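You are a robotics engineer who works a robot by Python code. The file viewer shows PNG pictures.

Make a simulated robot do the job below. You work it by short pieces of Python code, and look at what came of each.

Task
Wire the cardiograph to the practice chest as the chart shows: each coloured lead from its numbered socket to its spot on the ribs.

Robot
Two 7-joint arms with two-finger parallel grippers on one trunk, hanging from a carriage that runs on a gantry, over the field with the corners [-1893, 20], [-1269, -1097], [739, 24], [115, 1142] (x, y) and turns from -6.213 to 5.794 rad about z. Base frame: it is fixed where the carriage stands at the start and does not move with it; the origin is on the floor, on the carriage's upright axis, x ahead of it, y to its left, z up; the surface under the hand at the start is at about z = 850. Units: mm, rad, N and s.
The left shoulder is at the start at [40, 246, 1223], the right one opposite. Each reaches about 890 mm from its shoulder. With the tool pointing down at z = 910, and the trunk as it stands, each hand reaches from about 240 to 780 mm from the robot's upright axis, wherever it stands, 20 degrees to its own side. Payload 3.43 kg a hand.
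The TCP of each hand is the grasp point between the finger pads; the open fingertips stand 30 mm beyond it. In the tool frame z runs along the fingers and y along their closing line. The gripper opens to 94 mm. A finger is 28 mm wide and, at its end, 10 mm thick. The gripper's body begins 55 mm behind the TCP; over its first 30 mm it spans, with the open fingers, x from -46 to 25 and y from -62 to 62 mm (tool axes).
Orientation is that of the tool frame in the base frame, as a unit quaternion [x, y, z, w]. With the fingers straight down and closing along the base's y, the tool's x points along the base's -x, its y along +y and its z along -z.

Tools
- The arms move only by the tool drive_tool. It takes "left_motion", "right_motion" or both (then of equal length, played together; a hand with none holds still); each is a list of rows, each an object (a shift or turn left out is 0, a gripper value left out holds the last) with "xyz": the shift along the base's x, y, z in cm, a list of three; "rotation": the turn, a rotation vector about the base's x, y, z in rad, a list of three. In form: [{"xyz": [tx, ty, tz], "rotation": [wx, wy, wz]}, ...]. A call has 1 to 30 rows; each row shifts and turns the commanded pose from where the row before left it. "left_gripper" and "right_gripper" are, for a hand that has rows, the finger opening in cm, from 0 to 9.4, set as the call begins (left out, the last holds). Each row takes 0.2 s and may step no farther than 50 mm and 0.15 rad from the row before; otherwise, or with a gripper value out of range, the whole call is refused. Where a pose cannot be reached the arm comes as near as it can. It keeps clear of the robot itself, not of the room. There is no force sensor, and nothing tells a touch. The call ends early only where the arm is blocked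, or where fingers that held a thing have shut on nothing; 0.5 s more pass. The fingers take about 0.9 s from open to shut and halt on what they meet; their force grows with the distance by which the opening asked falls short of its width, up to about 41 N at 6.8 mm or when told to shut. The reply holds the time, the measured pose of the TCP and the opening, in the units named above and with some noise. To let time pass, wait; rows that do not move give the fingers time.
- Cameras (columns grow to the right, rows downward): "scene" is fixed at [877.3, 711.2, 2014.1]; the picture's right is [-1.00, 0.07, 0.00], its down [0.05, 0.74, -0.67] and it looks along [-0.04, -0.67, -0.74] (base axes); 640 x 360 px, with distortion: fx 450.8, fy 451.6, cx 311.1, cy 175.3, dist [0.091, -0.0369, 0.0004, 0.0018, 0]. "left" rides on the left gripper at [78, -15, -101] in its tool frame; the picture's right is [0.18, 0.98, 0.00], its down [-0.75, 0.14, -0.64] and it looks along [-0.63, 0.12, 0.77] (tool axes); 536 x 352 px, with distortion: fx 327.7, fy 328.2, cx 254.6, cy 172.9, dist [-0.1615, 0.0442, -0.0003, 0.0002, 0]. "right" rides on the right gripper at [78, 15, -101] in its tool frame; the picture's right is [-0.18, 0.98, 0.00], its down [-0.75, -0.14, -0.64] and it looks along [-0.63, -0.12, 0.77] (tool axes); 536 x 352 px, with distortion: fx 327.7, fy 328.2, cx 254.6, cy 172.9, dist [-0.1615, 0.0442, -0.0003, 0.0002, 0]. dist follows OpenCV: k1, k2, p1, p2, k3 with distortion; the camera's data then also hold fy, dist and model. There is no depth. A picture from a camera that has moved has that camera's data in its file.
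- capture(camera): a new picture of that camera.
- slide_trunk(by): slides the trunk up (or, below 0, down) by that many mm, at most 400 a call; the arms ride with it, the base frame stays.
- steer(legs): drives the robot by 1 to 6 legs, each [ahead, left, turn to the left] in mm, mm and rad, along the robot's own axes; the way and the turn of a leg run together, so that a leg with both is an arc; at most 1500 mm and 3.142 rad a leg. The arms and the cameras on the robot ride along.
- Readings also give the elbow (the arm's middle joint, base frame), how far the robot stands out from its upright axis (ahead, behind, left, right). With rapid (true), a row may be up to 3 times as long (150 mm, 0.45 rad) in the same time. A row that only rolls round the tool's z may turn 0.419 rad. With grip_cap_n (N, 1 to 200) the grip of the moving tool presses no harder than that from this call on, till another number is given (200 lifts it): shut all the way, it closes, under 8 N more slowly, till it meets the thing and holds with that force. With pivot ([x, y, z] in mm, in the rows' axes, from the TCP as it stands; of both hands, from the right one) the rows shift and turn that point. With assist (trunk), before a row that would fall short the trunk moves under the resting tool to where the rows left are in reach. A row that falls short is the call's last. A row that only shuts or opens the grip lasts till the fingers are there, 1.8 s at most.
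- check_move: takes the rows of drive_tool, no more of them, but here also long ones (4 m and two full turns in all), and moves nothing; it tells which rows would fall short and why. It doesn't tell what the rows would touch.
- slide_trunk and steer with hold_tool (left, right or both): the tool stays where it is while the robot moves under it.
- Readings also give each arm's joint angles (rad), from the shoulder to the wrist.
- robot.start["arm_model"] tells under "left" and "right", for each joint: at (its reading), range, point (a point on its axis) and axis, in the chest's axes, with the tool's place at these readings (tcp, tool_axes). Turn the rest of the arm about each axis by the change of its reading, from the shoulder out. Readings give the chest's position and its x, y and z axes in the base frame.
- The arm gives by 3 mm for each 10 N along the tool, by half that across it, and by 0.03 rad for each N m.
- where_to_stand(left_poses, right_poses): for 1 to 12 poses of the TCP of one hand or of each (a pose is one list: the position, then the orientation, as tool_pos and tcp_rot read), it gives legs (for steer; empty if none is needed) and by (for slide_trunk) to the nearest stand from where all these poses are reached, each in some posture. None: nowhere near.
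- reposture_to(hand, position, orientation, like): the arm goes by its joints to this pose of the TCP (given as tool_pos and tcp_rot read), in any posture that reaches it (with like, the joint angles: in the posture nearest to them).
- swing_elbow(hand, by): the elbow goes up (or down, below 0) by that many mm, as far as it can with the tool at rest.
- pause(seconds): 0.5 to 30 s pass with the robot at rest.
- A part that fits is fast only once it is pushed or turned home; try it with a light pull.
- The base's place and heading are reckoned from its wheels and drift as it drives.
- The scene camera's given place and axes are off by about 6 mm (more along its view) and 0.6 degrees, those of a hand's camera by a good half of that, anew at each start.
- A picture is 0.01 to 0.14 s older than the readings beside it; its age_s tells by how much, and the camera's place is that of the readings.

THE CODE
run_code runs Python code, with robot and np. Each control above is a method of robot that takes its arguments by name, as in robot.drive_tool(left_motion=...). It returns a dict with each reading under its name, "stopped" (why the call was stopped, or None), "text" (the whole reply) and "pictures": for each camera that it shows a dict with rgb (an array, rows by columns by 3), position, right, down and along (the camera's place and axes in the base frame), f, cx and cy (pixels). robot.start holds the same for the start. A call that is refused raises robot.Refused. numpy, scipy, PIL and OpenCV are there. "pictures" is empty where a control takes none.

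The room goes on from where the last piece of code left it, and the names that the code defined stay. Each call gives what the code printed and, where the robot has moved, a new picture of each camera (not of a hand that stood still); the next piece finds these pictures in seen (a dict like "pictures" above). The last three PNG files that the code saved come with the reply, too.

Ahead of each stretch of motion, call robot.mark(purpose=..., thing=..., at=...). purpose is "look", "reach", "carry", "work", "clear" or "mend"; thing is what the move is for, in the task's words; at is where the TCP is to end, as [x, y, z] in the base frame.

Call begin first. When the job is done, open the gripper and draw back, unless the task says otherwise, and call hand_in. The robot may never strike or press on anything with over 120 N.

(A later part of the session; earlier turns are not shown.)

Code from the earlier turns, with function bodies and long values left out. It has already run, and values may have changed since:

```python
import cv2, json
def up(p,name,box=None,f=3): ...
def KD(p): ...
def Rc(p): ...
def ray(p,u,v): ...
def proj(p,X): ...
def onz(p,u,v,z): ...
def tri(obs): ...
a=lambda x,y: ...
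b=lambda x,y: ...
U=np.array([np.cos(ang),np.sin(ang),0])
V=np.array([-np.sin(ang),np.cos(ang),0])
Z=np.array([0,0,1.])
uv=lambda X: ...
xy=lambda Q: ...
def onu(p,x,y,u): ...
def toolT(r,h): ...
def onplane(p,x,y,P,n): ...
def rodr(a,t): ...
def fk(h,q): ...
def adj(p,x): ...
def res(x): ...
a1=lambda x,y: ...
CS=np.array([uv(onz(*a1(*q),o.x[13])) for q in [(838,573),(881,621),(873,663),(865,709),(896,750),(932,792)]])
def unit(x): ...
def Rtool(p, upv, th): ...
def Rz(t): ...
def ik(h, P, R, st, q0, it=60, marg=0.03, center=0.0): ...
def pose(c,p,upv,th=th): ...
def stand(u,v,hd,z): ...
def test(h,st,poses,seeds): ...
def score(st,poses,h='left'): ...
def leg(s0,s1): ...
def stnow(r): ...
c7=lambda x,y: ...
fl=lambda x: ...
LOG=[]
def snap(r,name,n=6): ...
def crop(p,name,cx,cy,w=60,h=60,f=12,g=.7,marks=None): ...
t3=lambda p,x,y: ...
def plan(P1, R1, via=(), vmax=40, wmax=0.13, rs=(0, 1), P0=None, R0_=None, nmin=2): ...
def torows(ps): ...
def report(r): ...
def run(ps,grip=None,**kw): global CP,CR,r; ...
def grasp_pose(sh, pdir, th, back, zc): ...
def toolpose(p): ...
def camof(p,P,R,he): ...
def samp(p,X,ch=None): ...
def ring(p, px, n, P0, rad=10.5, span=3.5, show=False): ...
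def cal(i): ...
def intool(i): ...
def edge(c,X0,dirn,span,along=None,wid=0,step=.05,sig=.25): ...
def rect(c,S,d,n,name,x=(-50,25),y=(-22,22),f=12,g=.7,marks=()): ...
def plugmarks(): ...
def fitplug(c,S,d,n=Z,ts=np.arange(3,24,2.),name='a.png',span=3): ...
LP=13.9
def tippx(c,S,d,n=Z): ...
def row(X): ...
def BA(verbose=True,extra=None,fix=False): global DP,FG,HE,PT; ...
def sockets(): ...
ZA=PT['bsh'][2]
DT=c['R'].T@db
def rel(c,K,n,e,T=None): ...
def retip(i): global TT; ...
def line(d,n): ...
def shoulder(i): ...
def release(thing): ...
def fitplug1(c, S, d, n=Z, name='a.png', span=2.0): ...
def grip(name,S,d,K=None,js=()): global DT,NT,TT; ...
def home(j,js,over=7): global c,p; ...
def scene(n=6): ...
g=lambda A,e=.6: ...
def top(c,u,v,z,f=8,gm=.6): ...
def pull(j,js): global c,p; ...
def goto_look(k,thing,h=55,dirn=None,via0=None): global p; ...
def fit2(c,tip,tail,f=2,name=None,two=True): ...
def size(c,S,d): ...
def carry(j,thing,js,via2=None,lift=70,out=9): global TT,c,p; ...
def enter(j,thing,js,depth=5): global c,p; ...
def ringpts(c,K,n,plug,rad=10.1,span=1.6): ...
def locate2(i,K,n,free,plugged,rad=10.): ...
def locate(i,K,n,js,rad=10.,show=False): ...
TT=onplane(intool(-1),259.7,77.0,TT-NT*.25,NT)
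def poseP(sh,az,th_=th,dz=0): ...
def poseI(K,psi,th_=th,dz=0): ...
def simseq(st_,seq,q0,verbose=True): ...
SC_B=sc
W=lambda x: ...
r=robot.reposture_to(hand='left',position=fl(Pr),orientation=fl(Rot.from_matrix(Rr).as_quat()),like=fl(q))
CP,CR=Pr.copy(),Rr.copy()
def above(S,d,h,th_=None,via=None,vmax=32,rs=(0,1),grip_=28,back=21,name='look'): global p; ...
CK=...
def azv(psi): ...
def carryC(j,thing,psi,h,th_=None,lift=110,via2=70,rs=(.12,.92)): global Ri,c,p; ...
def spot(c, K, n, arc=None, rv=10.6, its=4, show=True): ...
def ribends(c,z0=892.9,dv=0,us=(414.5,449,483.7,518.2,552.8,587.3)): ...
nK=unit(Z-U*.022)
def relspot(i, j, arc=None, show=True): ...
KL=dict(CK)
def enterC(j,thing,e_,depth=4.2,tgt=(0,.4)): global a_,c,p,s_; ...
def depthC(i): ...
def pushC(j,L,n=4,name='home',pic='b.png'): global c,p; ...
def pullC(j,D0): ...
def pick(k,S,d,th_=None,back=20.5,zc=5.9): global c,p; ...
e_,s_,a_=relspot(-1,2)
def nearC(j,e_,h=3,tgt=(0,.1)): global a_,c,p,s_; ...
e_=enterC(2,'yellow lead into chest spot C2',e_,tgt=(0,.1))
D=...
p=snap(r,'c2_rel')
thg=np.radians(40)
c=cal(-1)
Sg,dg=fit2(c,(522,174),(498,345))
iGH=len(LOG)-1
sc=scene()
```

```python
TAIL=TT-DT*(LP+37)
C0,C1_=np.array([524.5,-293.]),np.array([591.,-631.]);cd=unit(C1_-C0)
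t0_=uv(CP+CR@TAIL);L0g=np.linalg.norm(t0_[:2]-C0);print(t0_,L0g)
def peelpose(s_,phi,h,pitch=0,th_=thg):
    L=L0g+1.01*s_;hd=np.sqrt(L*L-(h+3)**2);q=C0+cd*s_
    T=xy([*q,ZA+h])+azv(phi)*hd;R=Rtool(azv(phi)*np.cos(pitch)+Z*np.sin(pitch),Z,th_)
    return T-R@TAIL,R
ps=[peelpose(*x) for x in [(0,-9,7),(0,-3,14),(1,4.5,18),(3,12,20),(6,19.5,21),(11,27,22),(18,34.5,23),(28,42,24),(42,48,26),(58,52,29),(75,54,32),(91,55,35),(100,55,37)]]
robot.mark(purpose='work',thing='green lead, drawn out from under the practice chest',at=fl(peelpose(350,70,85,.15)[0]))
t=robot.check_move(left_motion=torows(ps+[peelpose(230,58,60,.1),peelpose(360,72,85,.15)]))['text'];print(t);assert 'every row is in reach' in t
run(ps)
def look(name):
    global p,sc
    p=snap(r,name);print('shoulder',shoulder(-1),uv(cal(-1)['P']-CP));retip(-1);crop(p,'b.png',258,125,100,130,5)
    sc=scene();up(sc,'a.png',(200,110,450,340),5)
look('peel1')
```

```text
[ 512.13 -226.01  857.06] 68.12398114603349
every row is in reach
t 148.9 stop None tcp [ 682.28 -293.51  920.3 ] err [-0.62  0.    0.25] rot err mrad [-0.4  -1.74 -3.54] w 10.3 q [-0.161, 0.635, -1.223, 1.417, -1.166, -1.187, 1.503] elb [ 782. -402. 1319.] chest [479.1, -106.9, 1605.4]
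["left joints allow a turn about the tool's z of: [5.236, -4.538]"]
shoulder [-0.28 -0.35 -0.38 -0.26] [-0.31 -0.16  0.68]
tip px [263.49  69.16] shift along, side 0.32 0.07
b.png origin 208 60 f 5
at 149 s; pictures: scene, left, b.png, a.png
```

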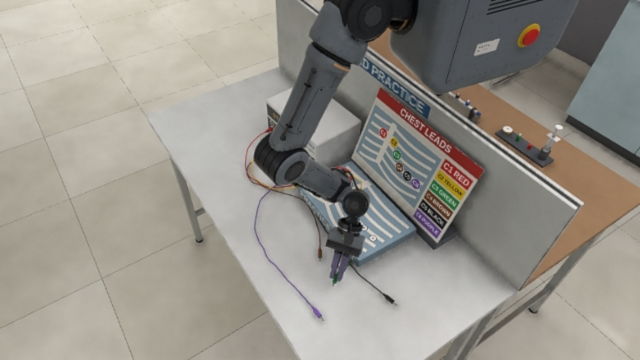

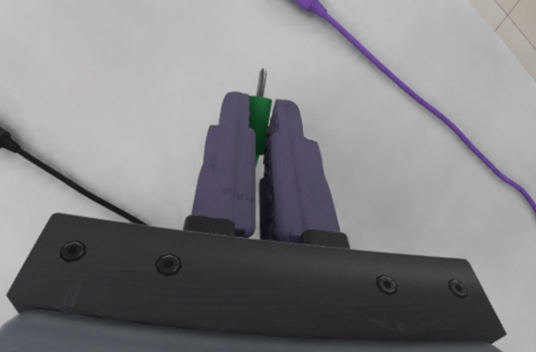

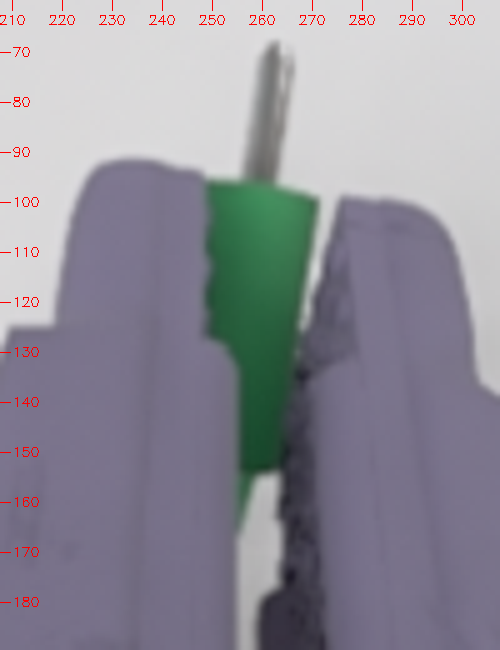

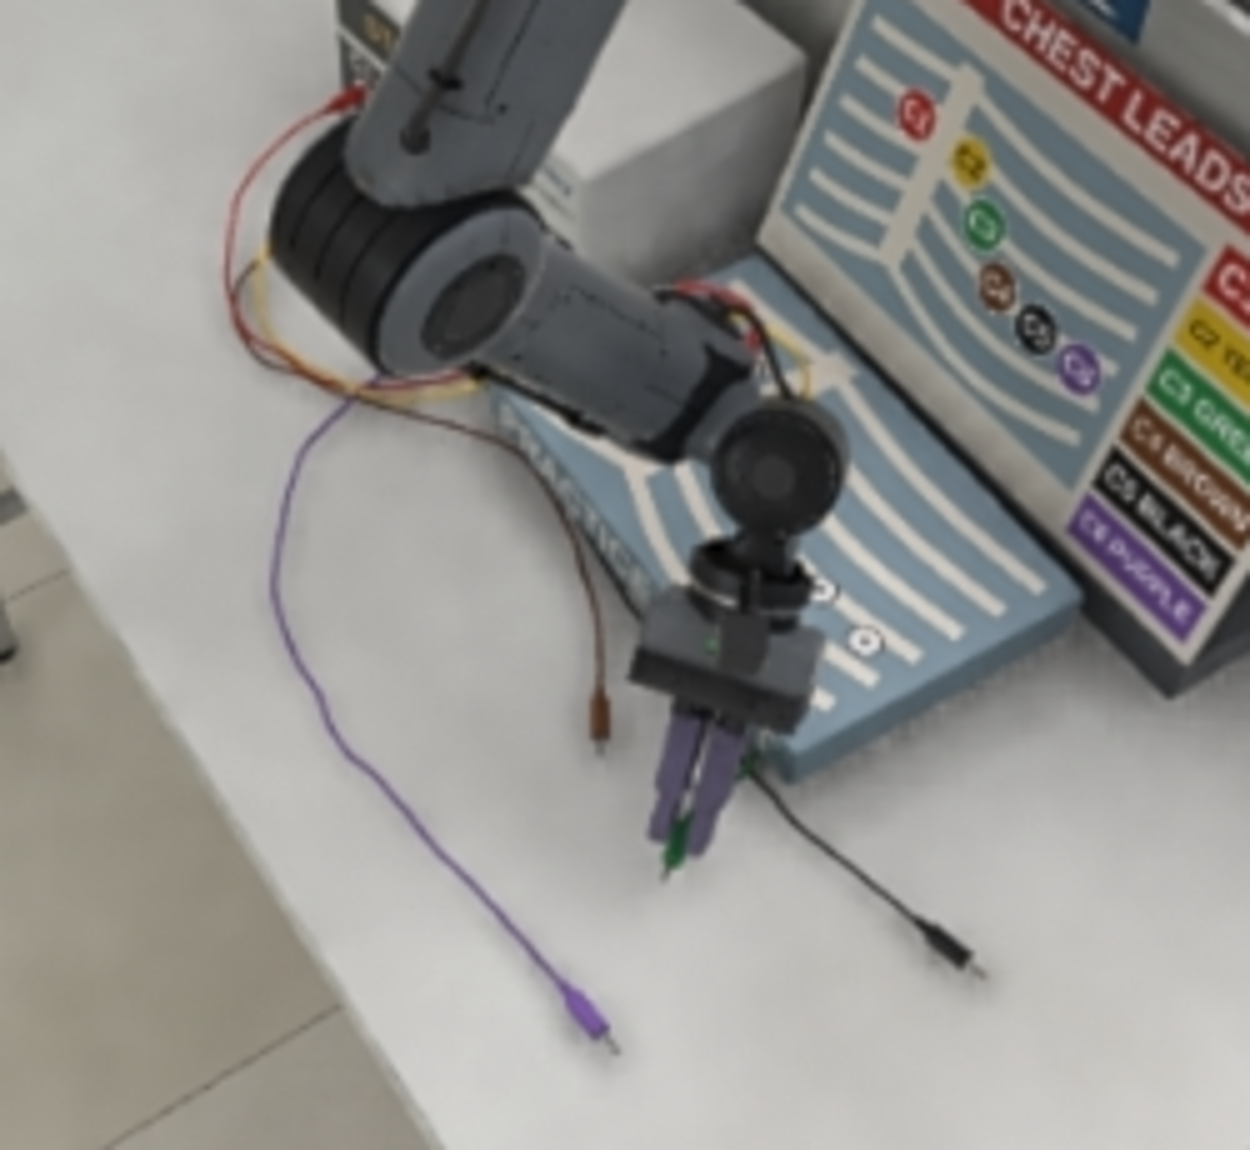

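```python
ps=[peelpose(s_,55+(s_-100)/140*4,37+(s_-100)*.17,(s_-100)/140*.1) for s_ in (111,132,154,176,198,218,233,240)]
run(ps);look('peel2')
```

```text
t 150.9 stop None tcp [ 833.59 -370.19  943.2 ] err [-0.19  0.09 -1.08] rot err mrad [ 2.86  5.45 -1.38] w 10.3 q [-0.07, 0.913, -1.22, 1.428, -1.148, -1.019, 1.285] elb [ 849. -445. 1375.] chest [479.1, -106.9, 1604.8]
["left joints allow a turn about the tool's z of: [4.887, -5.061]"]
shoulder [-0.32 -0.4  -0.38 -0.26] [-0.76  0.27 -0.33]
tip px [263.51  70.23] shift along, side -0.2 0.16
b.png origin 208 60 f 5
at 151 s; pictures: scene, left, b.png, a.png
```

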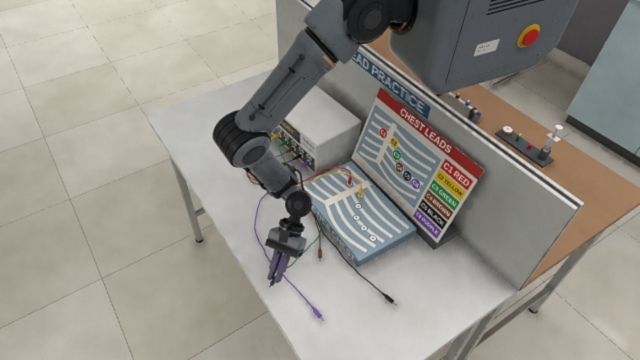

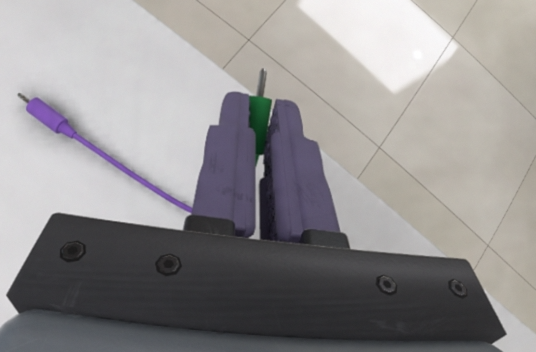

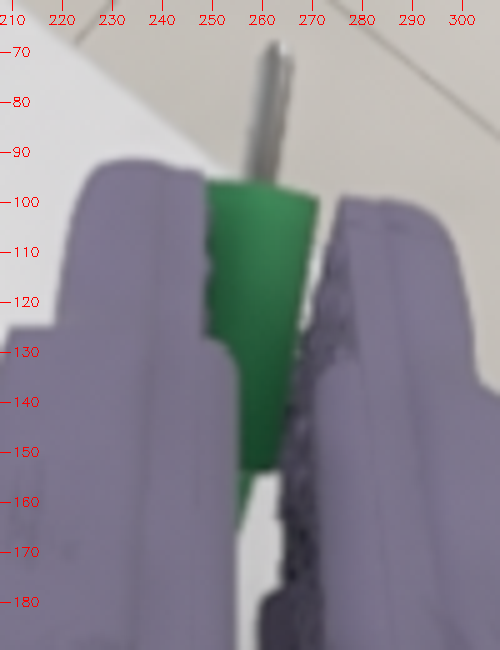

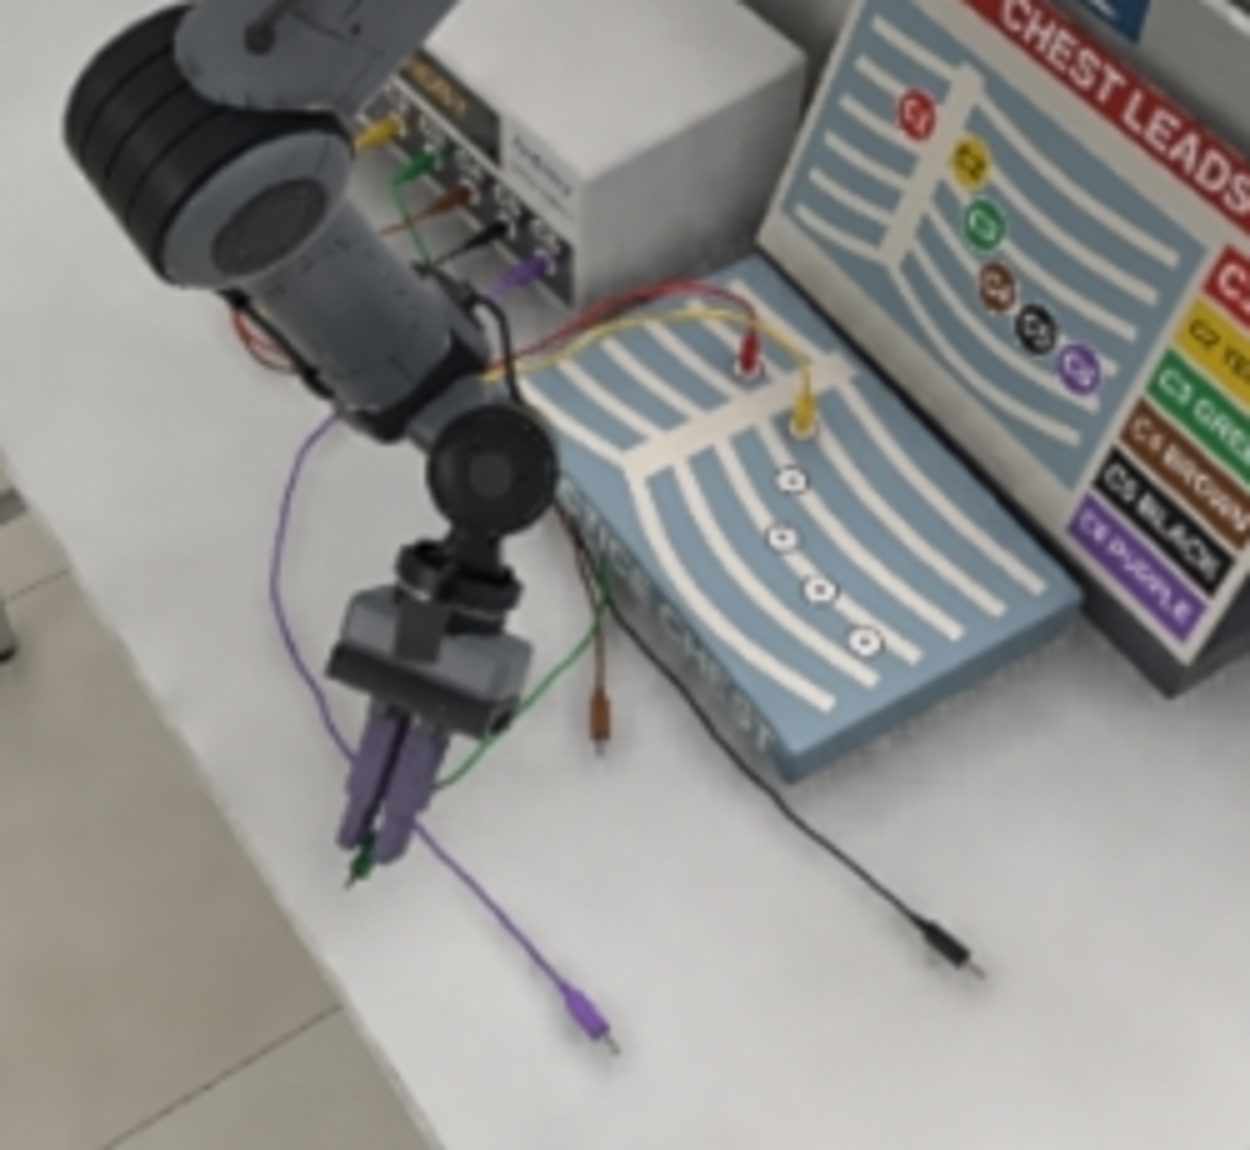

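```python
pp=lambda s_:peelpose(s_,min(72,59+(s_-240)*.14),37+(s_-100)*.17,.1+(s_-240)/2400)
run([pp(s_) for s_ in (250,266,281,293,301,305)]);look('peel3')
```

```text
t 152.5 stop None tcp [ 926.1  -454.36  955.4 ] err [-1.36 -0.61 -0.  ] rot err mrad [-1.36  1.13  4.3 ] w 10.3 q [0.051, 1.04, -1.272, 1.337, -0.984, -0.962, 0.925] elb [ 870. -471. 1409.] chest [478.9, -107.0, 1604.8]
["left joints allow a turn about the tool's z of: [4.538, -5.585]"]
shoulder [-0.33 -0.35 -0.38 -0.26] [-0.95 -0.59 -0.25]
tip px [263.14  69.02] shift along, side 0.35 -0.1
b.png origin 208 60 f 5
at 152 s; pictures: scene, left, b.png, a.png
```

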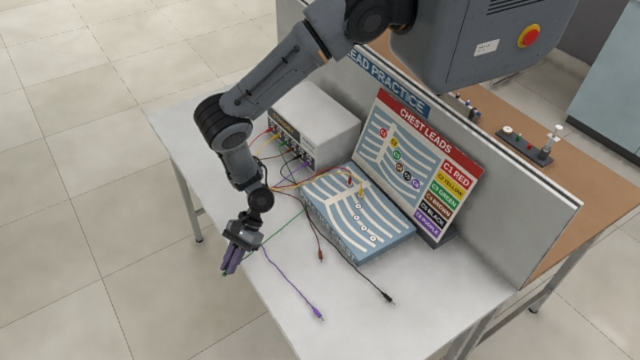

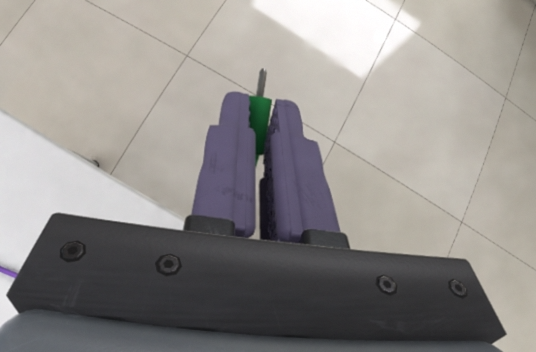

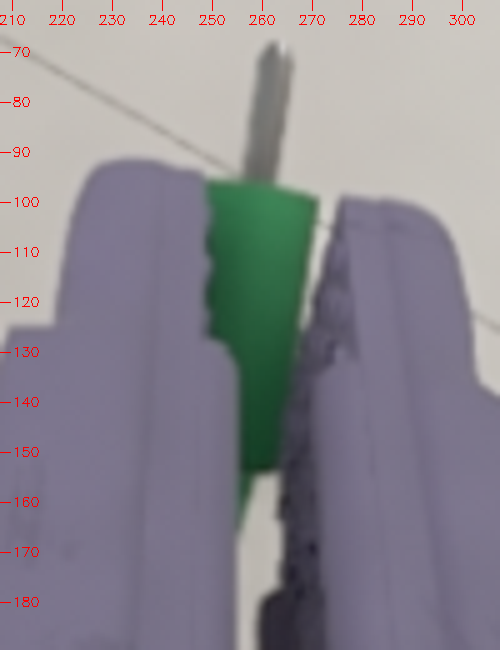

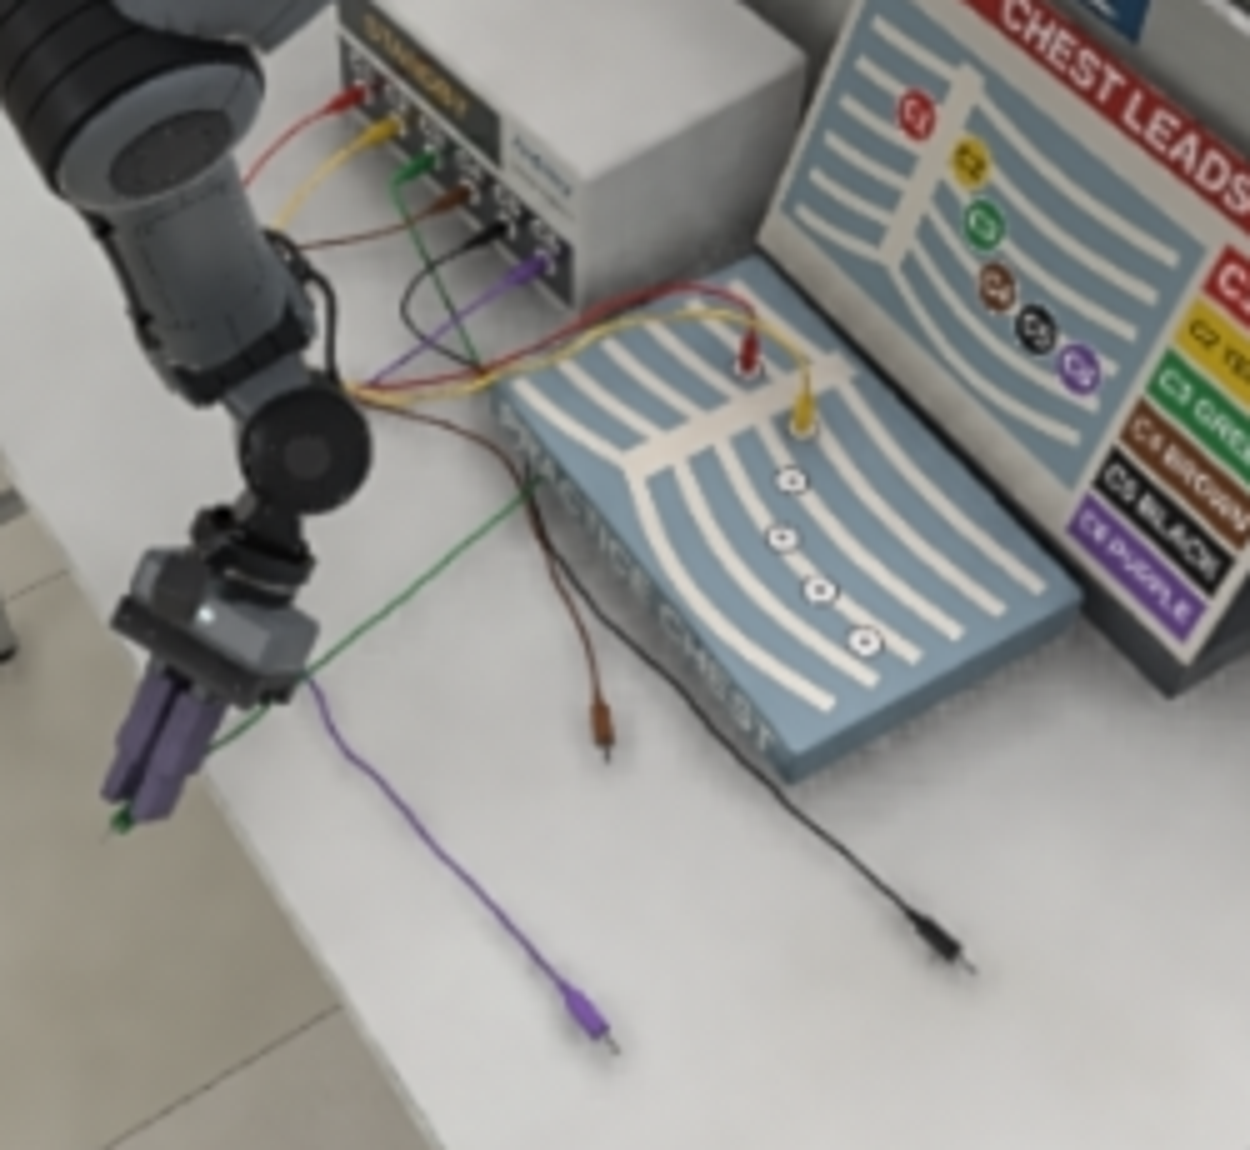

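```python
run([pp(s_) for s_ in (312,320,326,330)]);look('peel4')
up(np.concatenate([SC_B['rgb'][140:280,260:420],sc['rgb'][140:280,260:420]],1),'c.png',None,5)
```

```text
t 153.7 stop None tcp [ 955.76 -494.97  958.9 ] err [-7.7  -3.2  -0.78] rot err mrad [-2.03 13.93 -0.52] w 10.3 q [0.112, 1.072, -1.295, 1.279, -0.908, -0.923, 0.757] elb [ 876. -486. 1415.] chest [478.4, -107.5, 1604.8]
["left joints allow a turn about the tool's z of: [4.363, -6.283]"]
shoulder [-0.28 -0.35 -0.38 -0.26] [-7.3  -3.16 -1.33]
tip px [263.08  69.13] shift along, side 0.3 -0.12
b.png origin 208 60 f 5
at 154 s; pictures: scene, left, b.png, a.png, c.png
```

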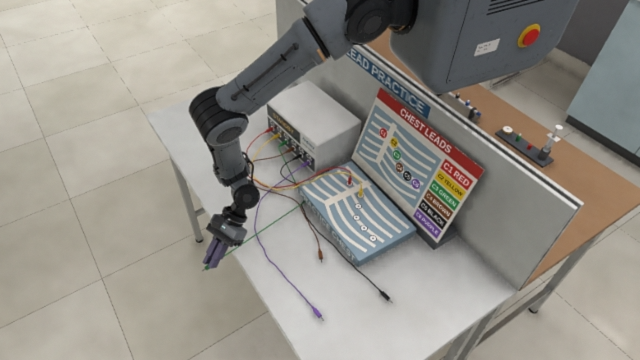

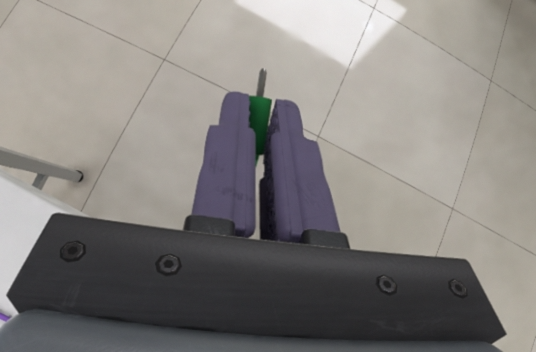

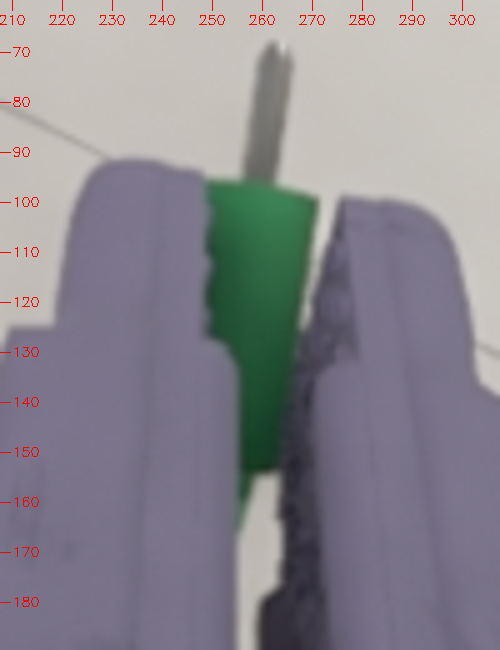

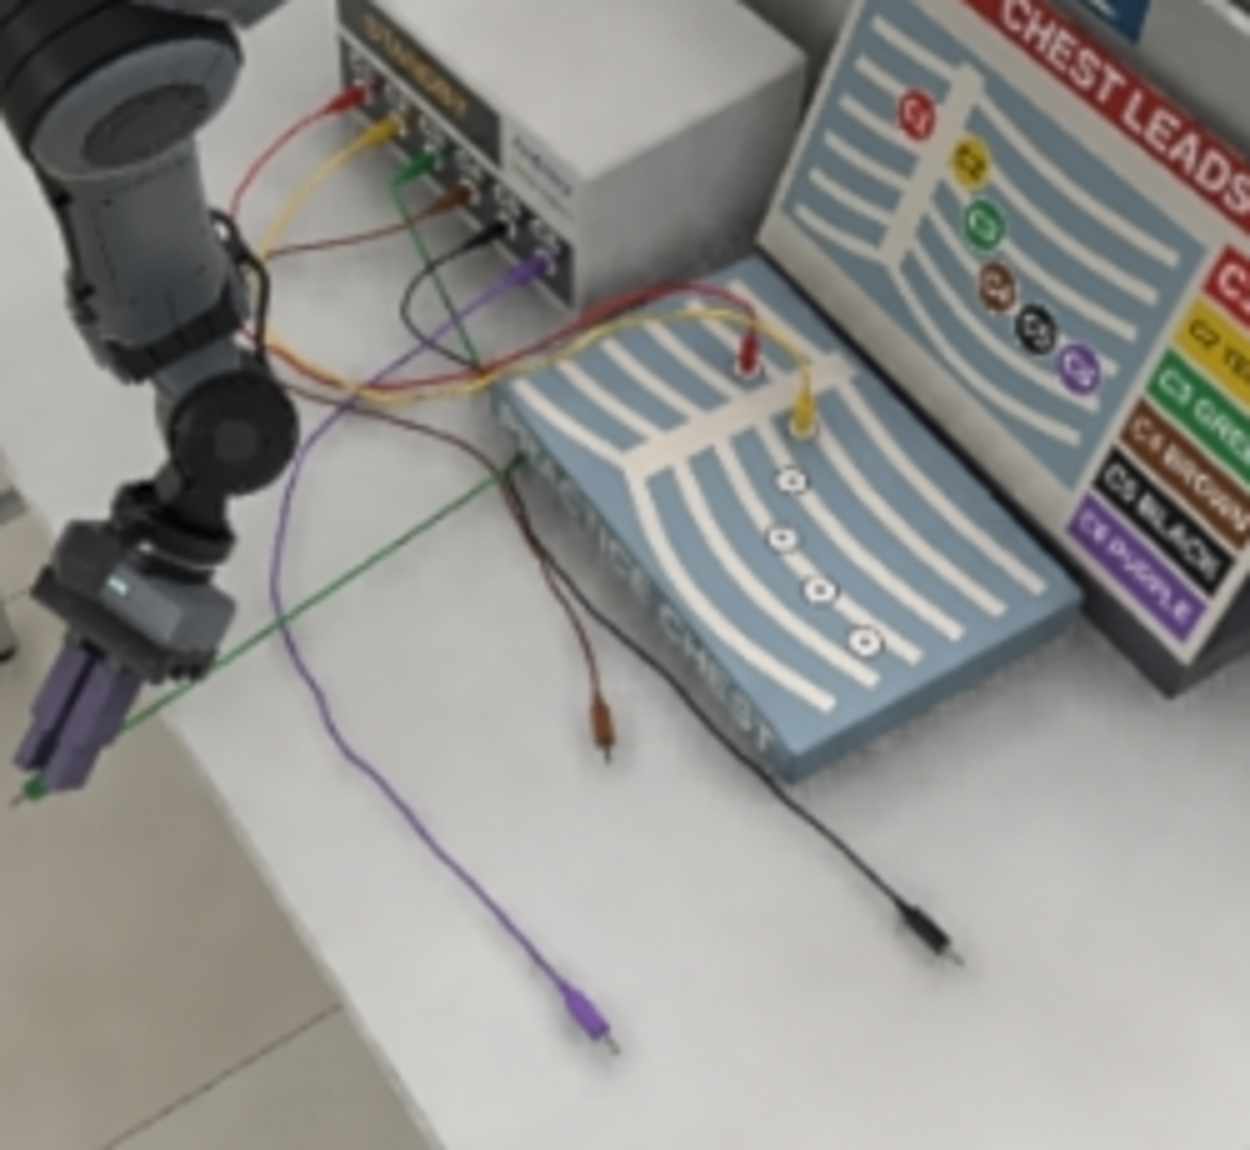

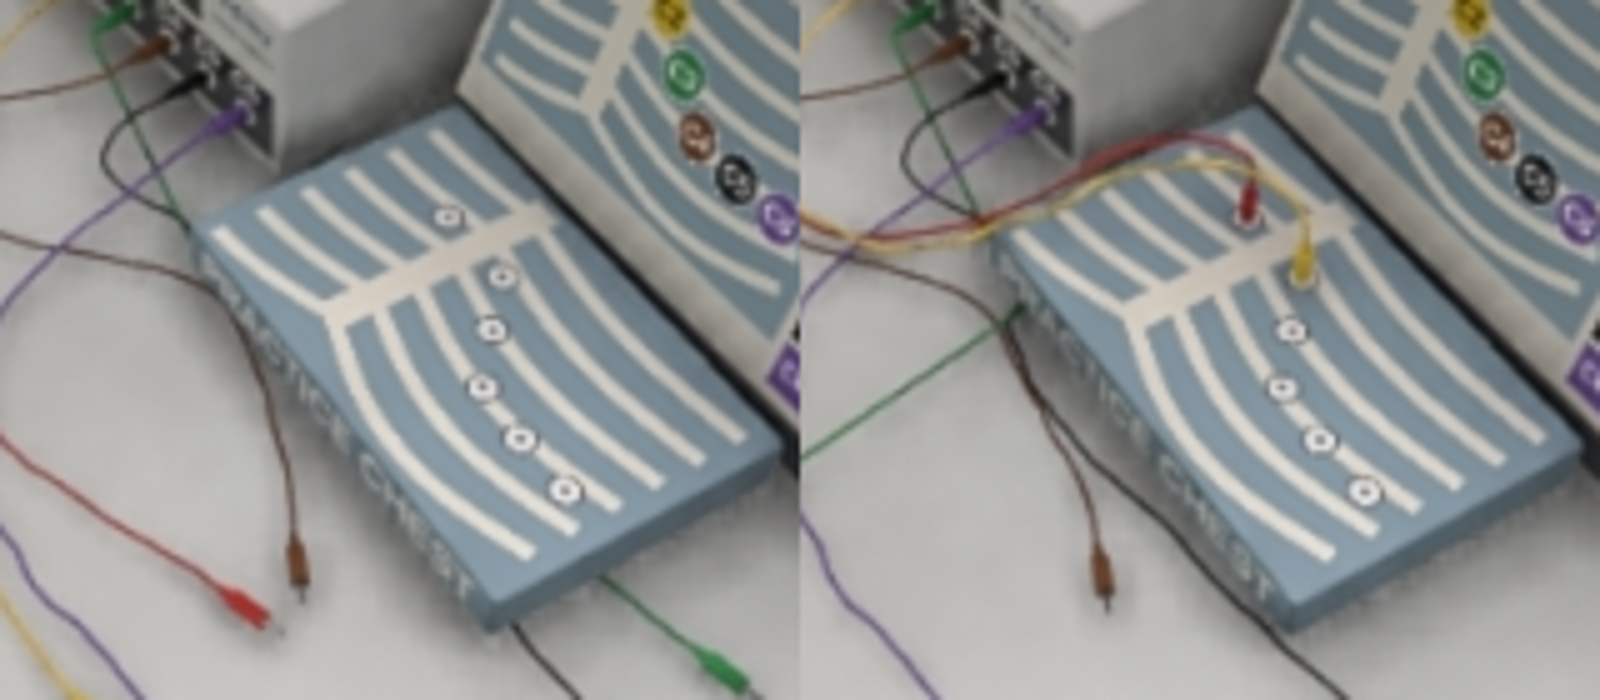

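```python
def tailpose(T,phi,pitch):
    R=Rtool(azv(phi)*np.cos(pitch)+Z*np.sin(pitch),Z,thg);return T-R@TAIL,R
T0=CP+CR@TAIL;print(uv(T0))
run(plan(*tailpose(T0+Z*38,73,.26),vmax=10,wmax=.05));look('peel5')
up(np.concatenate([SC_B['rgb'][140:280,260:420],sc['rgb'][140:280,260:420]],1),'c.png',None,5)
```

```text
[ 961.64 -492.57  933.12]
t 155.4 stop None tcp [ 952.29 -496.47  995.1 ] err [-8.07 -3.7  -2.62] rot err mrad [-4.55 20.91  1.  ] w 10.3 q [0.136, 1.07, -1.271, 1.342, -1.182, -1.054, 0.965] elb [ 874. -491. 1419.] chest [477.9, -106.9, 1604.4]
["left joints allow a turn about the tool's z of: [4.363, -5.76]"]
shoulder [-0.28 -0.35 -0.39 -0.27] [-8.03 -3.44 -2.27]
tip px [263.25  68.03] shift along, side 0.84 -0.11
b.png origin 208 60 f 5
at 164 s; pictures: scene, left, b.png, a.png, c.png
```

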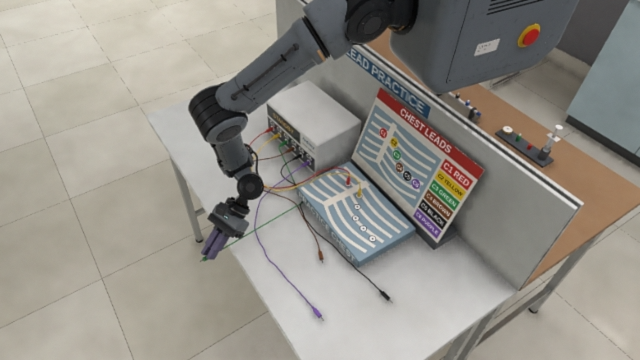

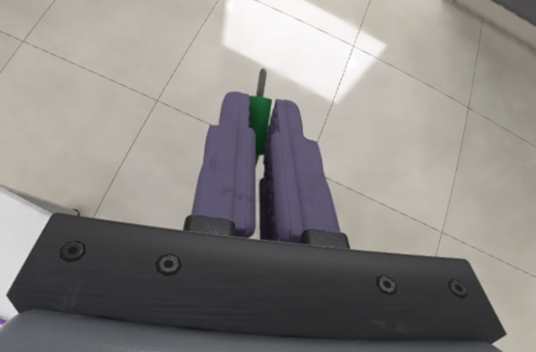

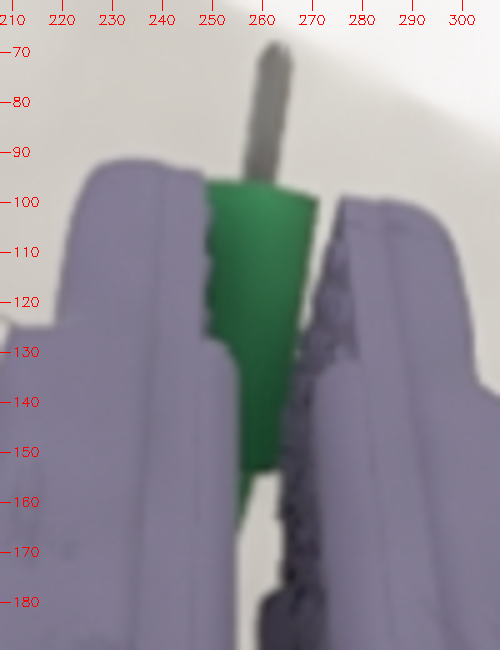

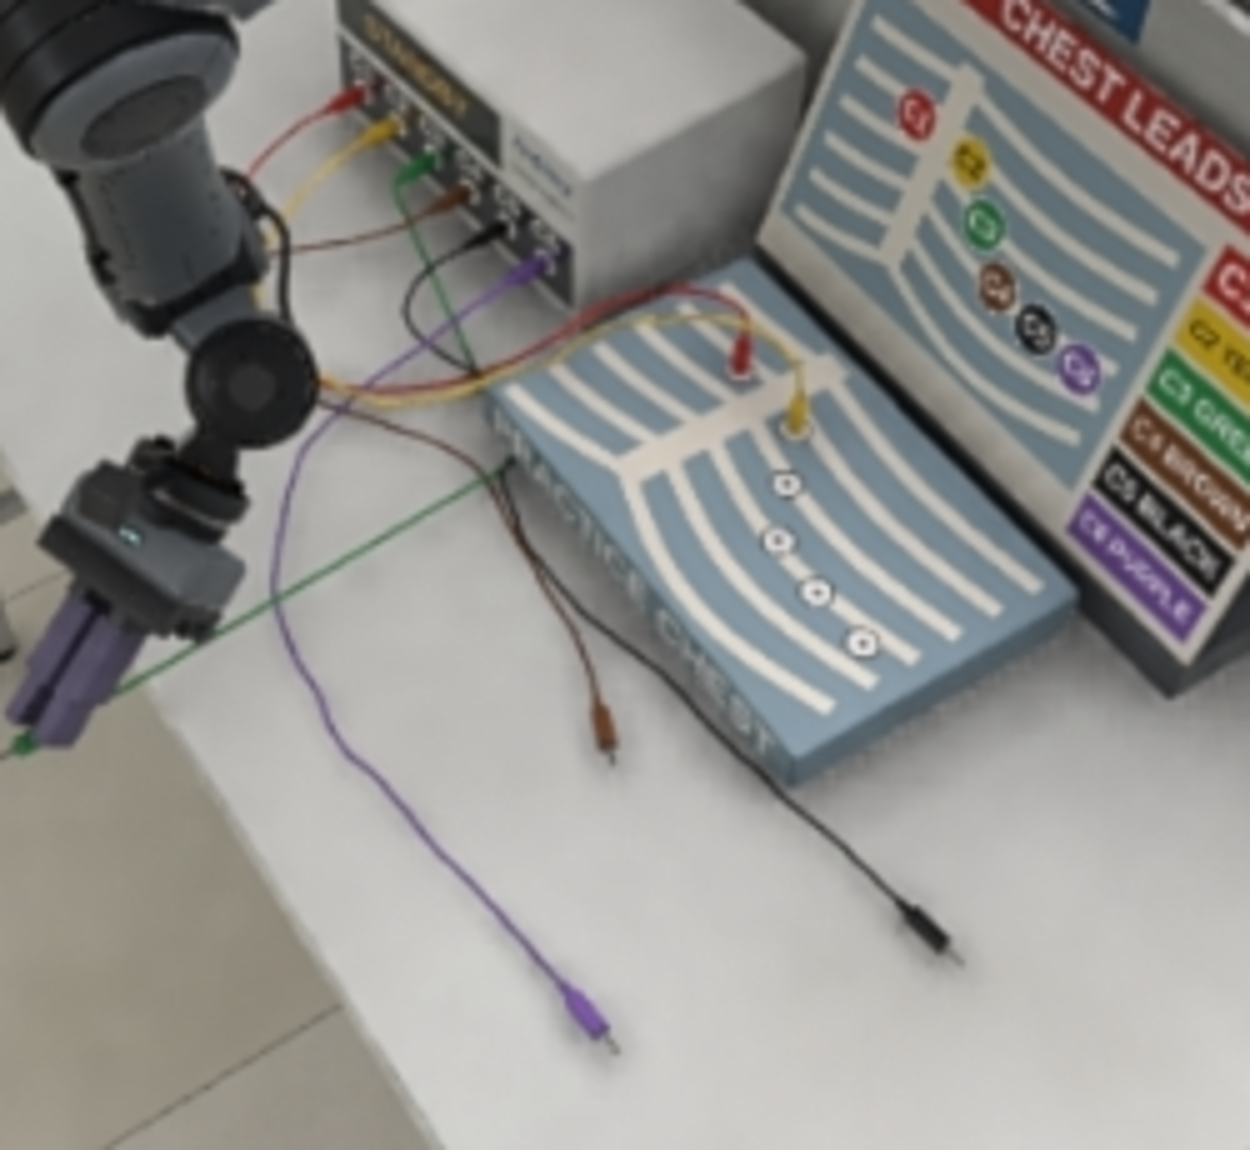

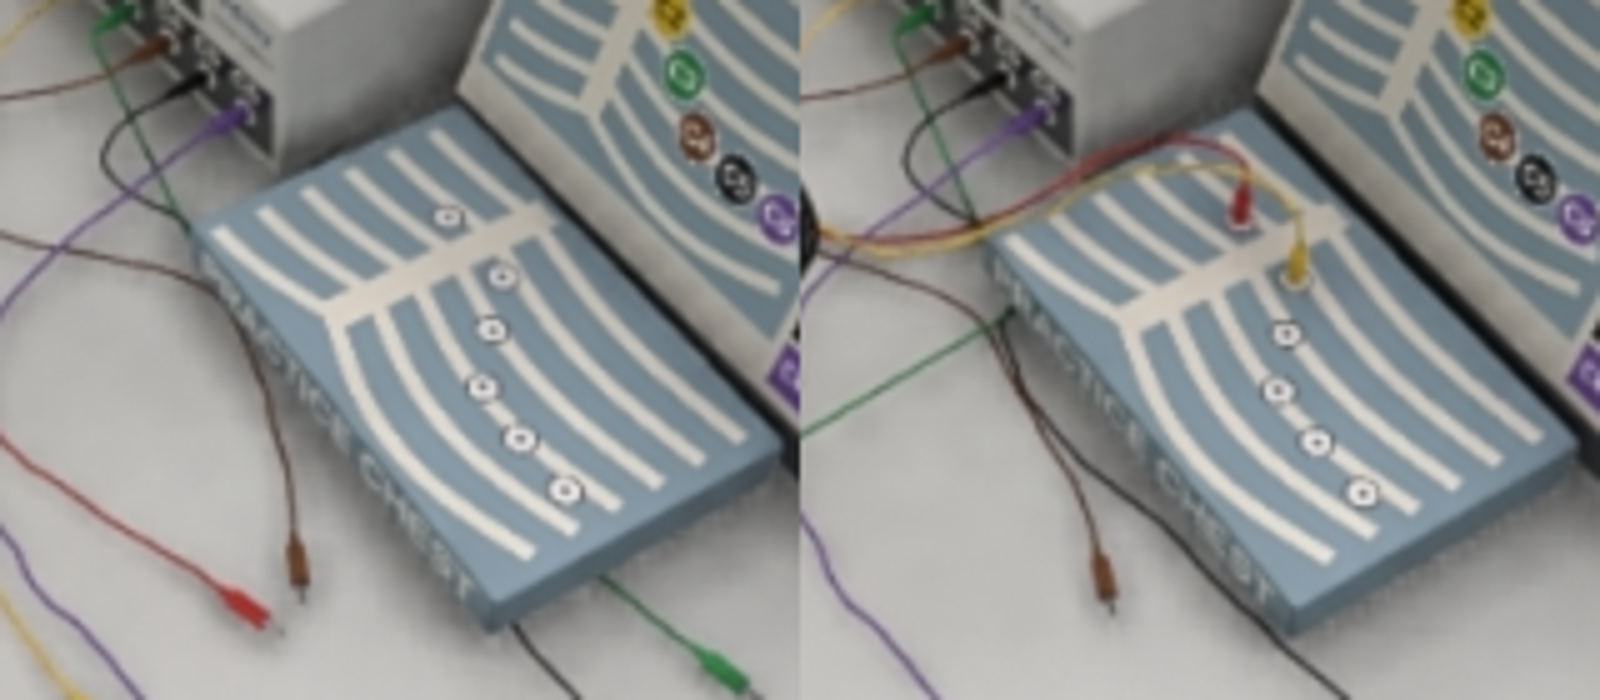

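```python
def scspots(sc,js):
    out={}
    for j in js:
        K=xy(CS[j-1]);gx=np.arange(-18,18.1,.5);GX,GY=np.meshgrid(gx,gx)
        I=samp(sc,K+GX.ravel()[:,None]*U+GY.ravel()[:,None]*V)[:,2].reshape(GX.shape)
        rr=np.hypot(*np.meshgrid(np.arange(-9,9.1,.5),np.arange(-9,9.1,.5)));T=((rr<8.5)&(rr>3))*1.-(rr<2.5)*2.
        M=cv2.matchTemplate(I.astype(np.float32),T.astype(np.float32),cv2.TM_CCORR);y,x=np.unravel_index(M.argmax(),M.shape)
        out[j]=K+U*(x*.5-9)+V*(y*.5-9)
    return out
A0,A1=scspots(SC_B,(3,4,5,6)),scspots(sc,(3,4,5,6))
for j in A0: print(j,uv(A1[j]-A0[j]))
for j in (3,4,5,6): CK[j]=KL[j]+A1[j]-A0[j];KL[j]=CK[j].copy()
Ri=Rtool(-nK,azv(32),thg)
robot.mark(purpose='carry',thing='green lead to chest spot C3',at=fl(CK[3]-nK*LP-Ri@TT))
P1=CK[3]+nK*11-Ri@TT
ps=plan(P1,Ri,via=[CP-U*130+V*30+Z*10,P1+Z*75+azv(40)*25],vmax=32,rs=(.04,.75))
print([(uv(P+R@TT).round().tolist(),round(np.linalg.norm(uv(P+R@TAIL)-[612,-587,853]))) for P,R in ps])
t=robot.check_move(left_motion=torows(ps))['text'];assert 'every row is in reach' in t,t
assert all(np.linalg.norm(uv(P+R@TAIL)-[612,-587,853])<378 for P,R in ps) and all((P+R@TT)[2]>900 for P,R in ps)
run(ps);p=snap(r,'c3_pre',4);c=cal(-1);up(p,'a.png',None,2.5)
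e_,s_,a_=relspot(-1,3);print(shoulder(-1),shoulder(iGH))
crop(p,'c.png',260,100,100,130,7,marks=proj(c,[KL[3],c['P']+c['R']@TT]))
```

```text
3 [5.  0.5 0. ]
4 [4.  0.5 0. ]
5 [3.5 1.  0. ]
6 [2.5 0.5 0. ]
[([994.0, -475.0, 985.0], 369), ([963.0, -468.0, 986.0], 343), ([932.0, -462.0, 983.0], 318), ([903.0, -457.0, 979.0], 296), ([878.0, -454.0, 975.0], 278), ([854.0, -451.0, 971.0], 262), ([831.0, -450.0, 967.0], 248), ([808.0, -448.0, 964.0], 236), ([785.0, -448.0, 961.0], 225), ([762.0, -447.0, 958.0], 216), ([739.0, -448.0, 957.0], 209), ([715.0, -448.0, 955.0], 204), ([691.0, -449.0, 954.0], 200), ([667.0, -449.0, 953.0], 198), ([641.0, -450.0, 953.0], 198), ([612.0, -451.0, 952.0], 199), ([578.0, -451.0, 950.0], 203), ([548.0, -449.0, 944.0], 208), ([519.0, -448.0, 933.0], 213), ([496.0, -450.0, 914.0], 212), ([492.0, -452.0, 904.0], 208)]
t 169.9 stop None tcp [ 502.4  -430.05  949.2 ] err [-2.09 -0.03 -0.74] rot err mrad [ 0.67 -5.24 -7.1 ] w 10.3 q [-0.318, 0.623, -1.545, 1.443, 1.044, -0.099, 0.555] elb [ 786. -349. 1328.] chest [478.8, -107.1, 1606.3]
["left joints allow a turn about the tool's z of: [3.84, -3.491]"]
K [ 492.23 -452.87  891.74] rv 10.259 ri 9.469 ell 0.19 dot [-0.94  0.1 ] dist 164.4 elev 22 n 120 res 0.08
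tip: above, side, toward camera [11.95 -1.82 -0.51] vs cmd [-1.74 -0.33 -0.61]
[-0.13 -0.31 -0.38 -0.26] [-0.1  -0.1  -0.06 -0.05]
c.png origin 210 35 f 7
at 170 s; pictures: scene, left, a.png, c.png
```

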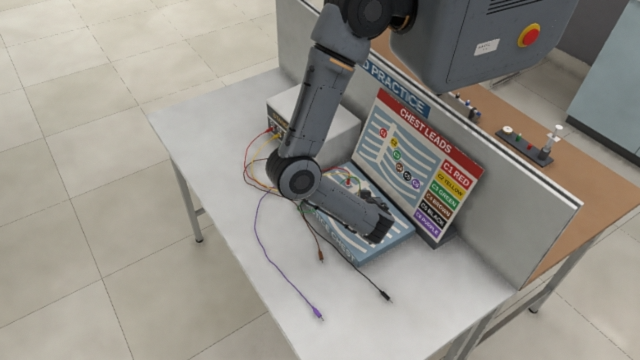

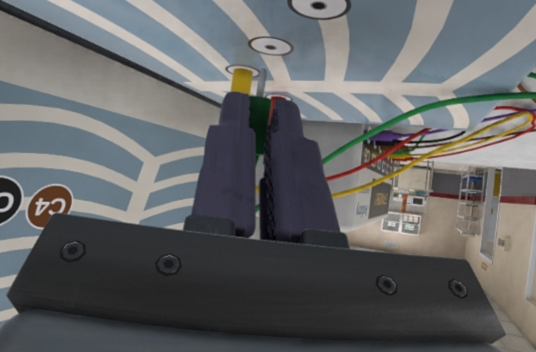

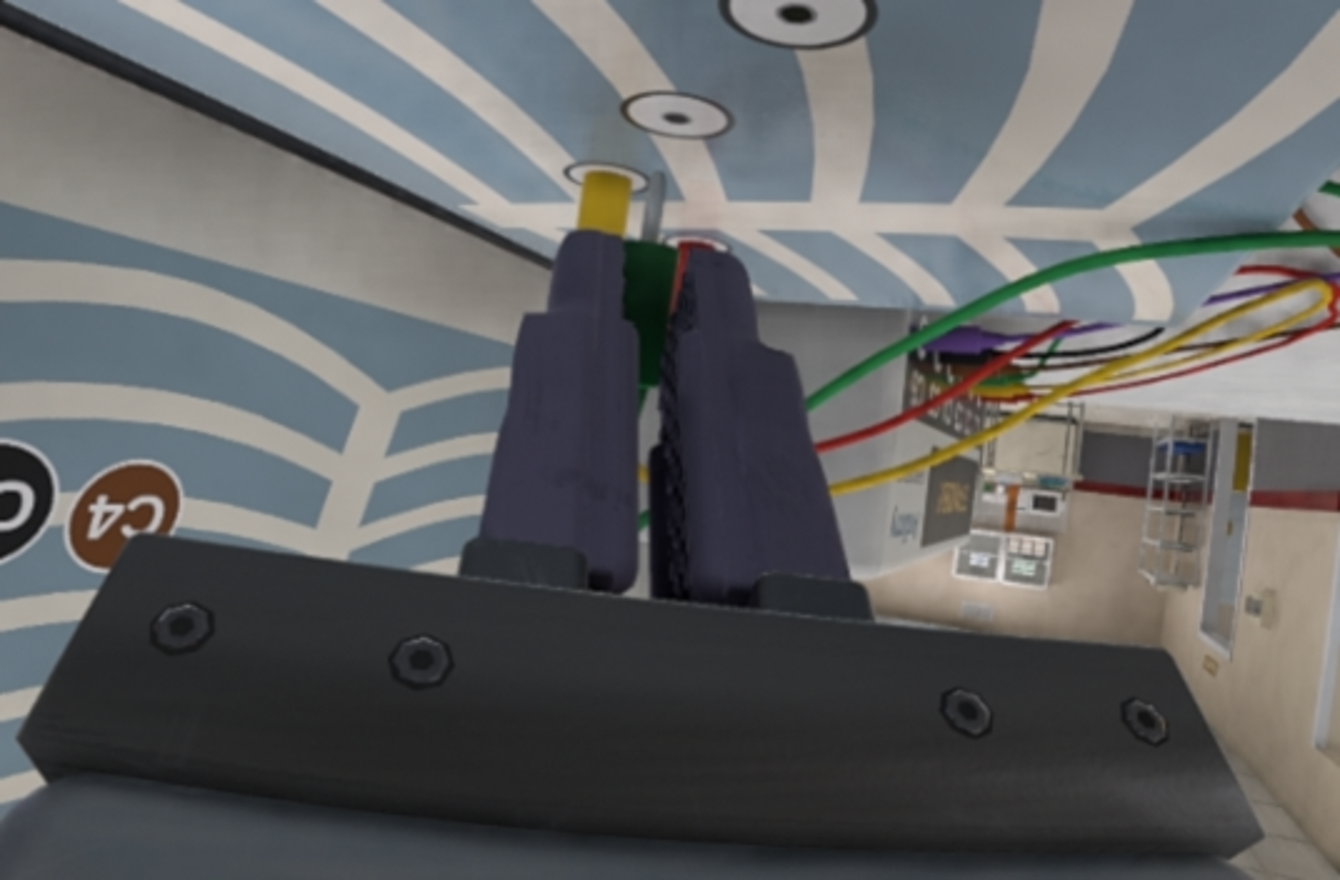

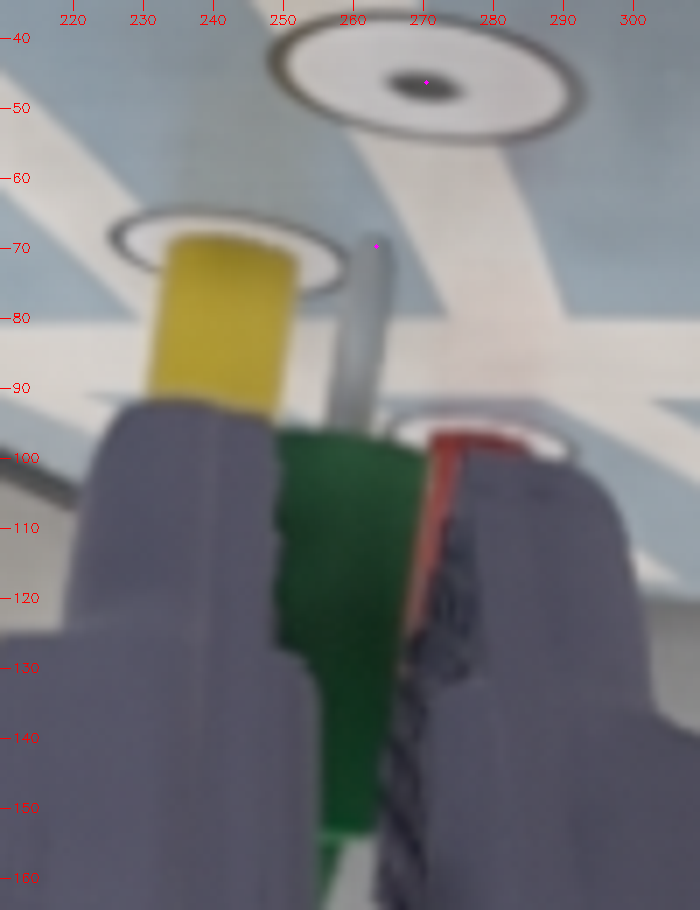

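```python
e_=nearC(3,e_,h=4.5)
crop(p,'a.png',262,75,90,70,11,marks=proj(c,[KL[3],c['P']+c['R']@TT]))
KL[4]=onplane(c,*proj(c,CK[4])[0],CK[4],nK);e4,_,_=relspot(-1,4);print(uv(KL[4]-KL[3]))
```

```text
t 170.7 stop None tcp [ 505.22 -429.1   942.8 ] err [-1.29  1.38  0.28] rot err mrad [-0.6  -1.06 -0.71] w 10.3 q [-0.321, 0.606, -1.534, 1.403, 1.04, -0.087, 0.578] elb [ 782. -347. 1324.] chest [478.7, -107.1, 1606.3]
["left joints allow a turn about the tool's z of: [3.84, -3.491]"]
K [ 491.57 -452.32  893.1 ] rv 10.260 ri 9.453 ell 0.37 dot [-1.04  0.09] dist 162.8 elev 20 n 99 res 0.12
tip: above, side, toward camera [4.29 0.05 0.99] vs cmd [-1.9   1.07  0.51]
a.png origin 217 40 f 11
K [ 523.93 -418.88  893.94] rv 10.260 ri 9.470 ell 0.03 dot [-0.86  0.05] dist 122.8 elev 26 n 120 res 0.09
tip: above, side, toward camera [  4.16  -9.76 -44.51] vs cmd [-1.9   1.07  0.51]
[32.36 33.44  0.84]
at 171 s; pictures: scene, left, a.png
```

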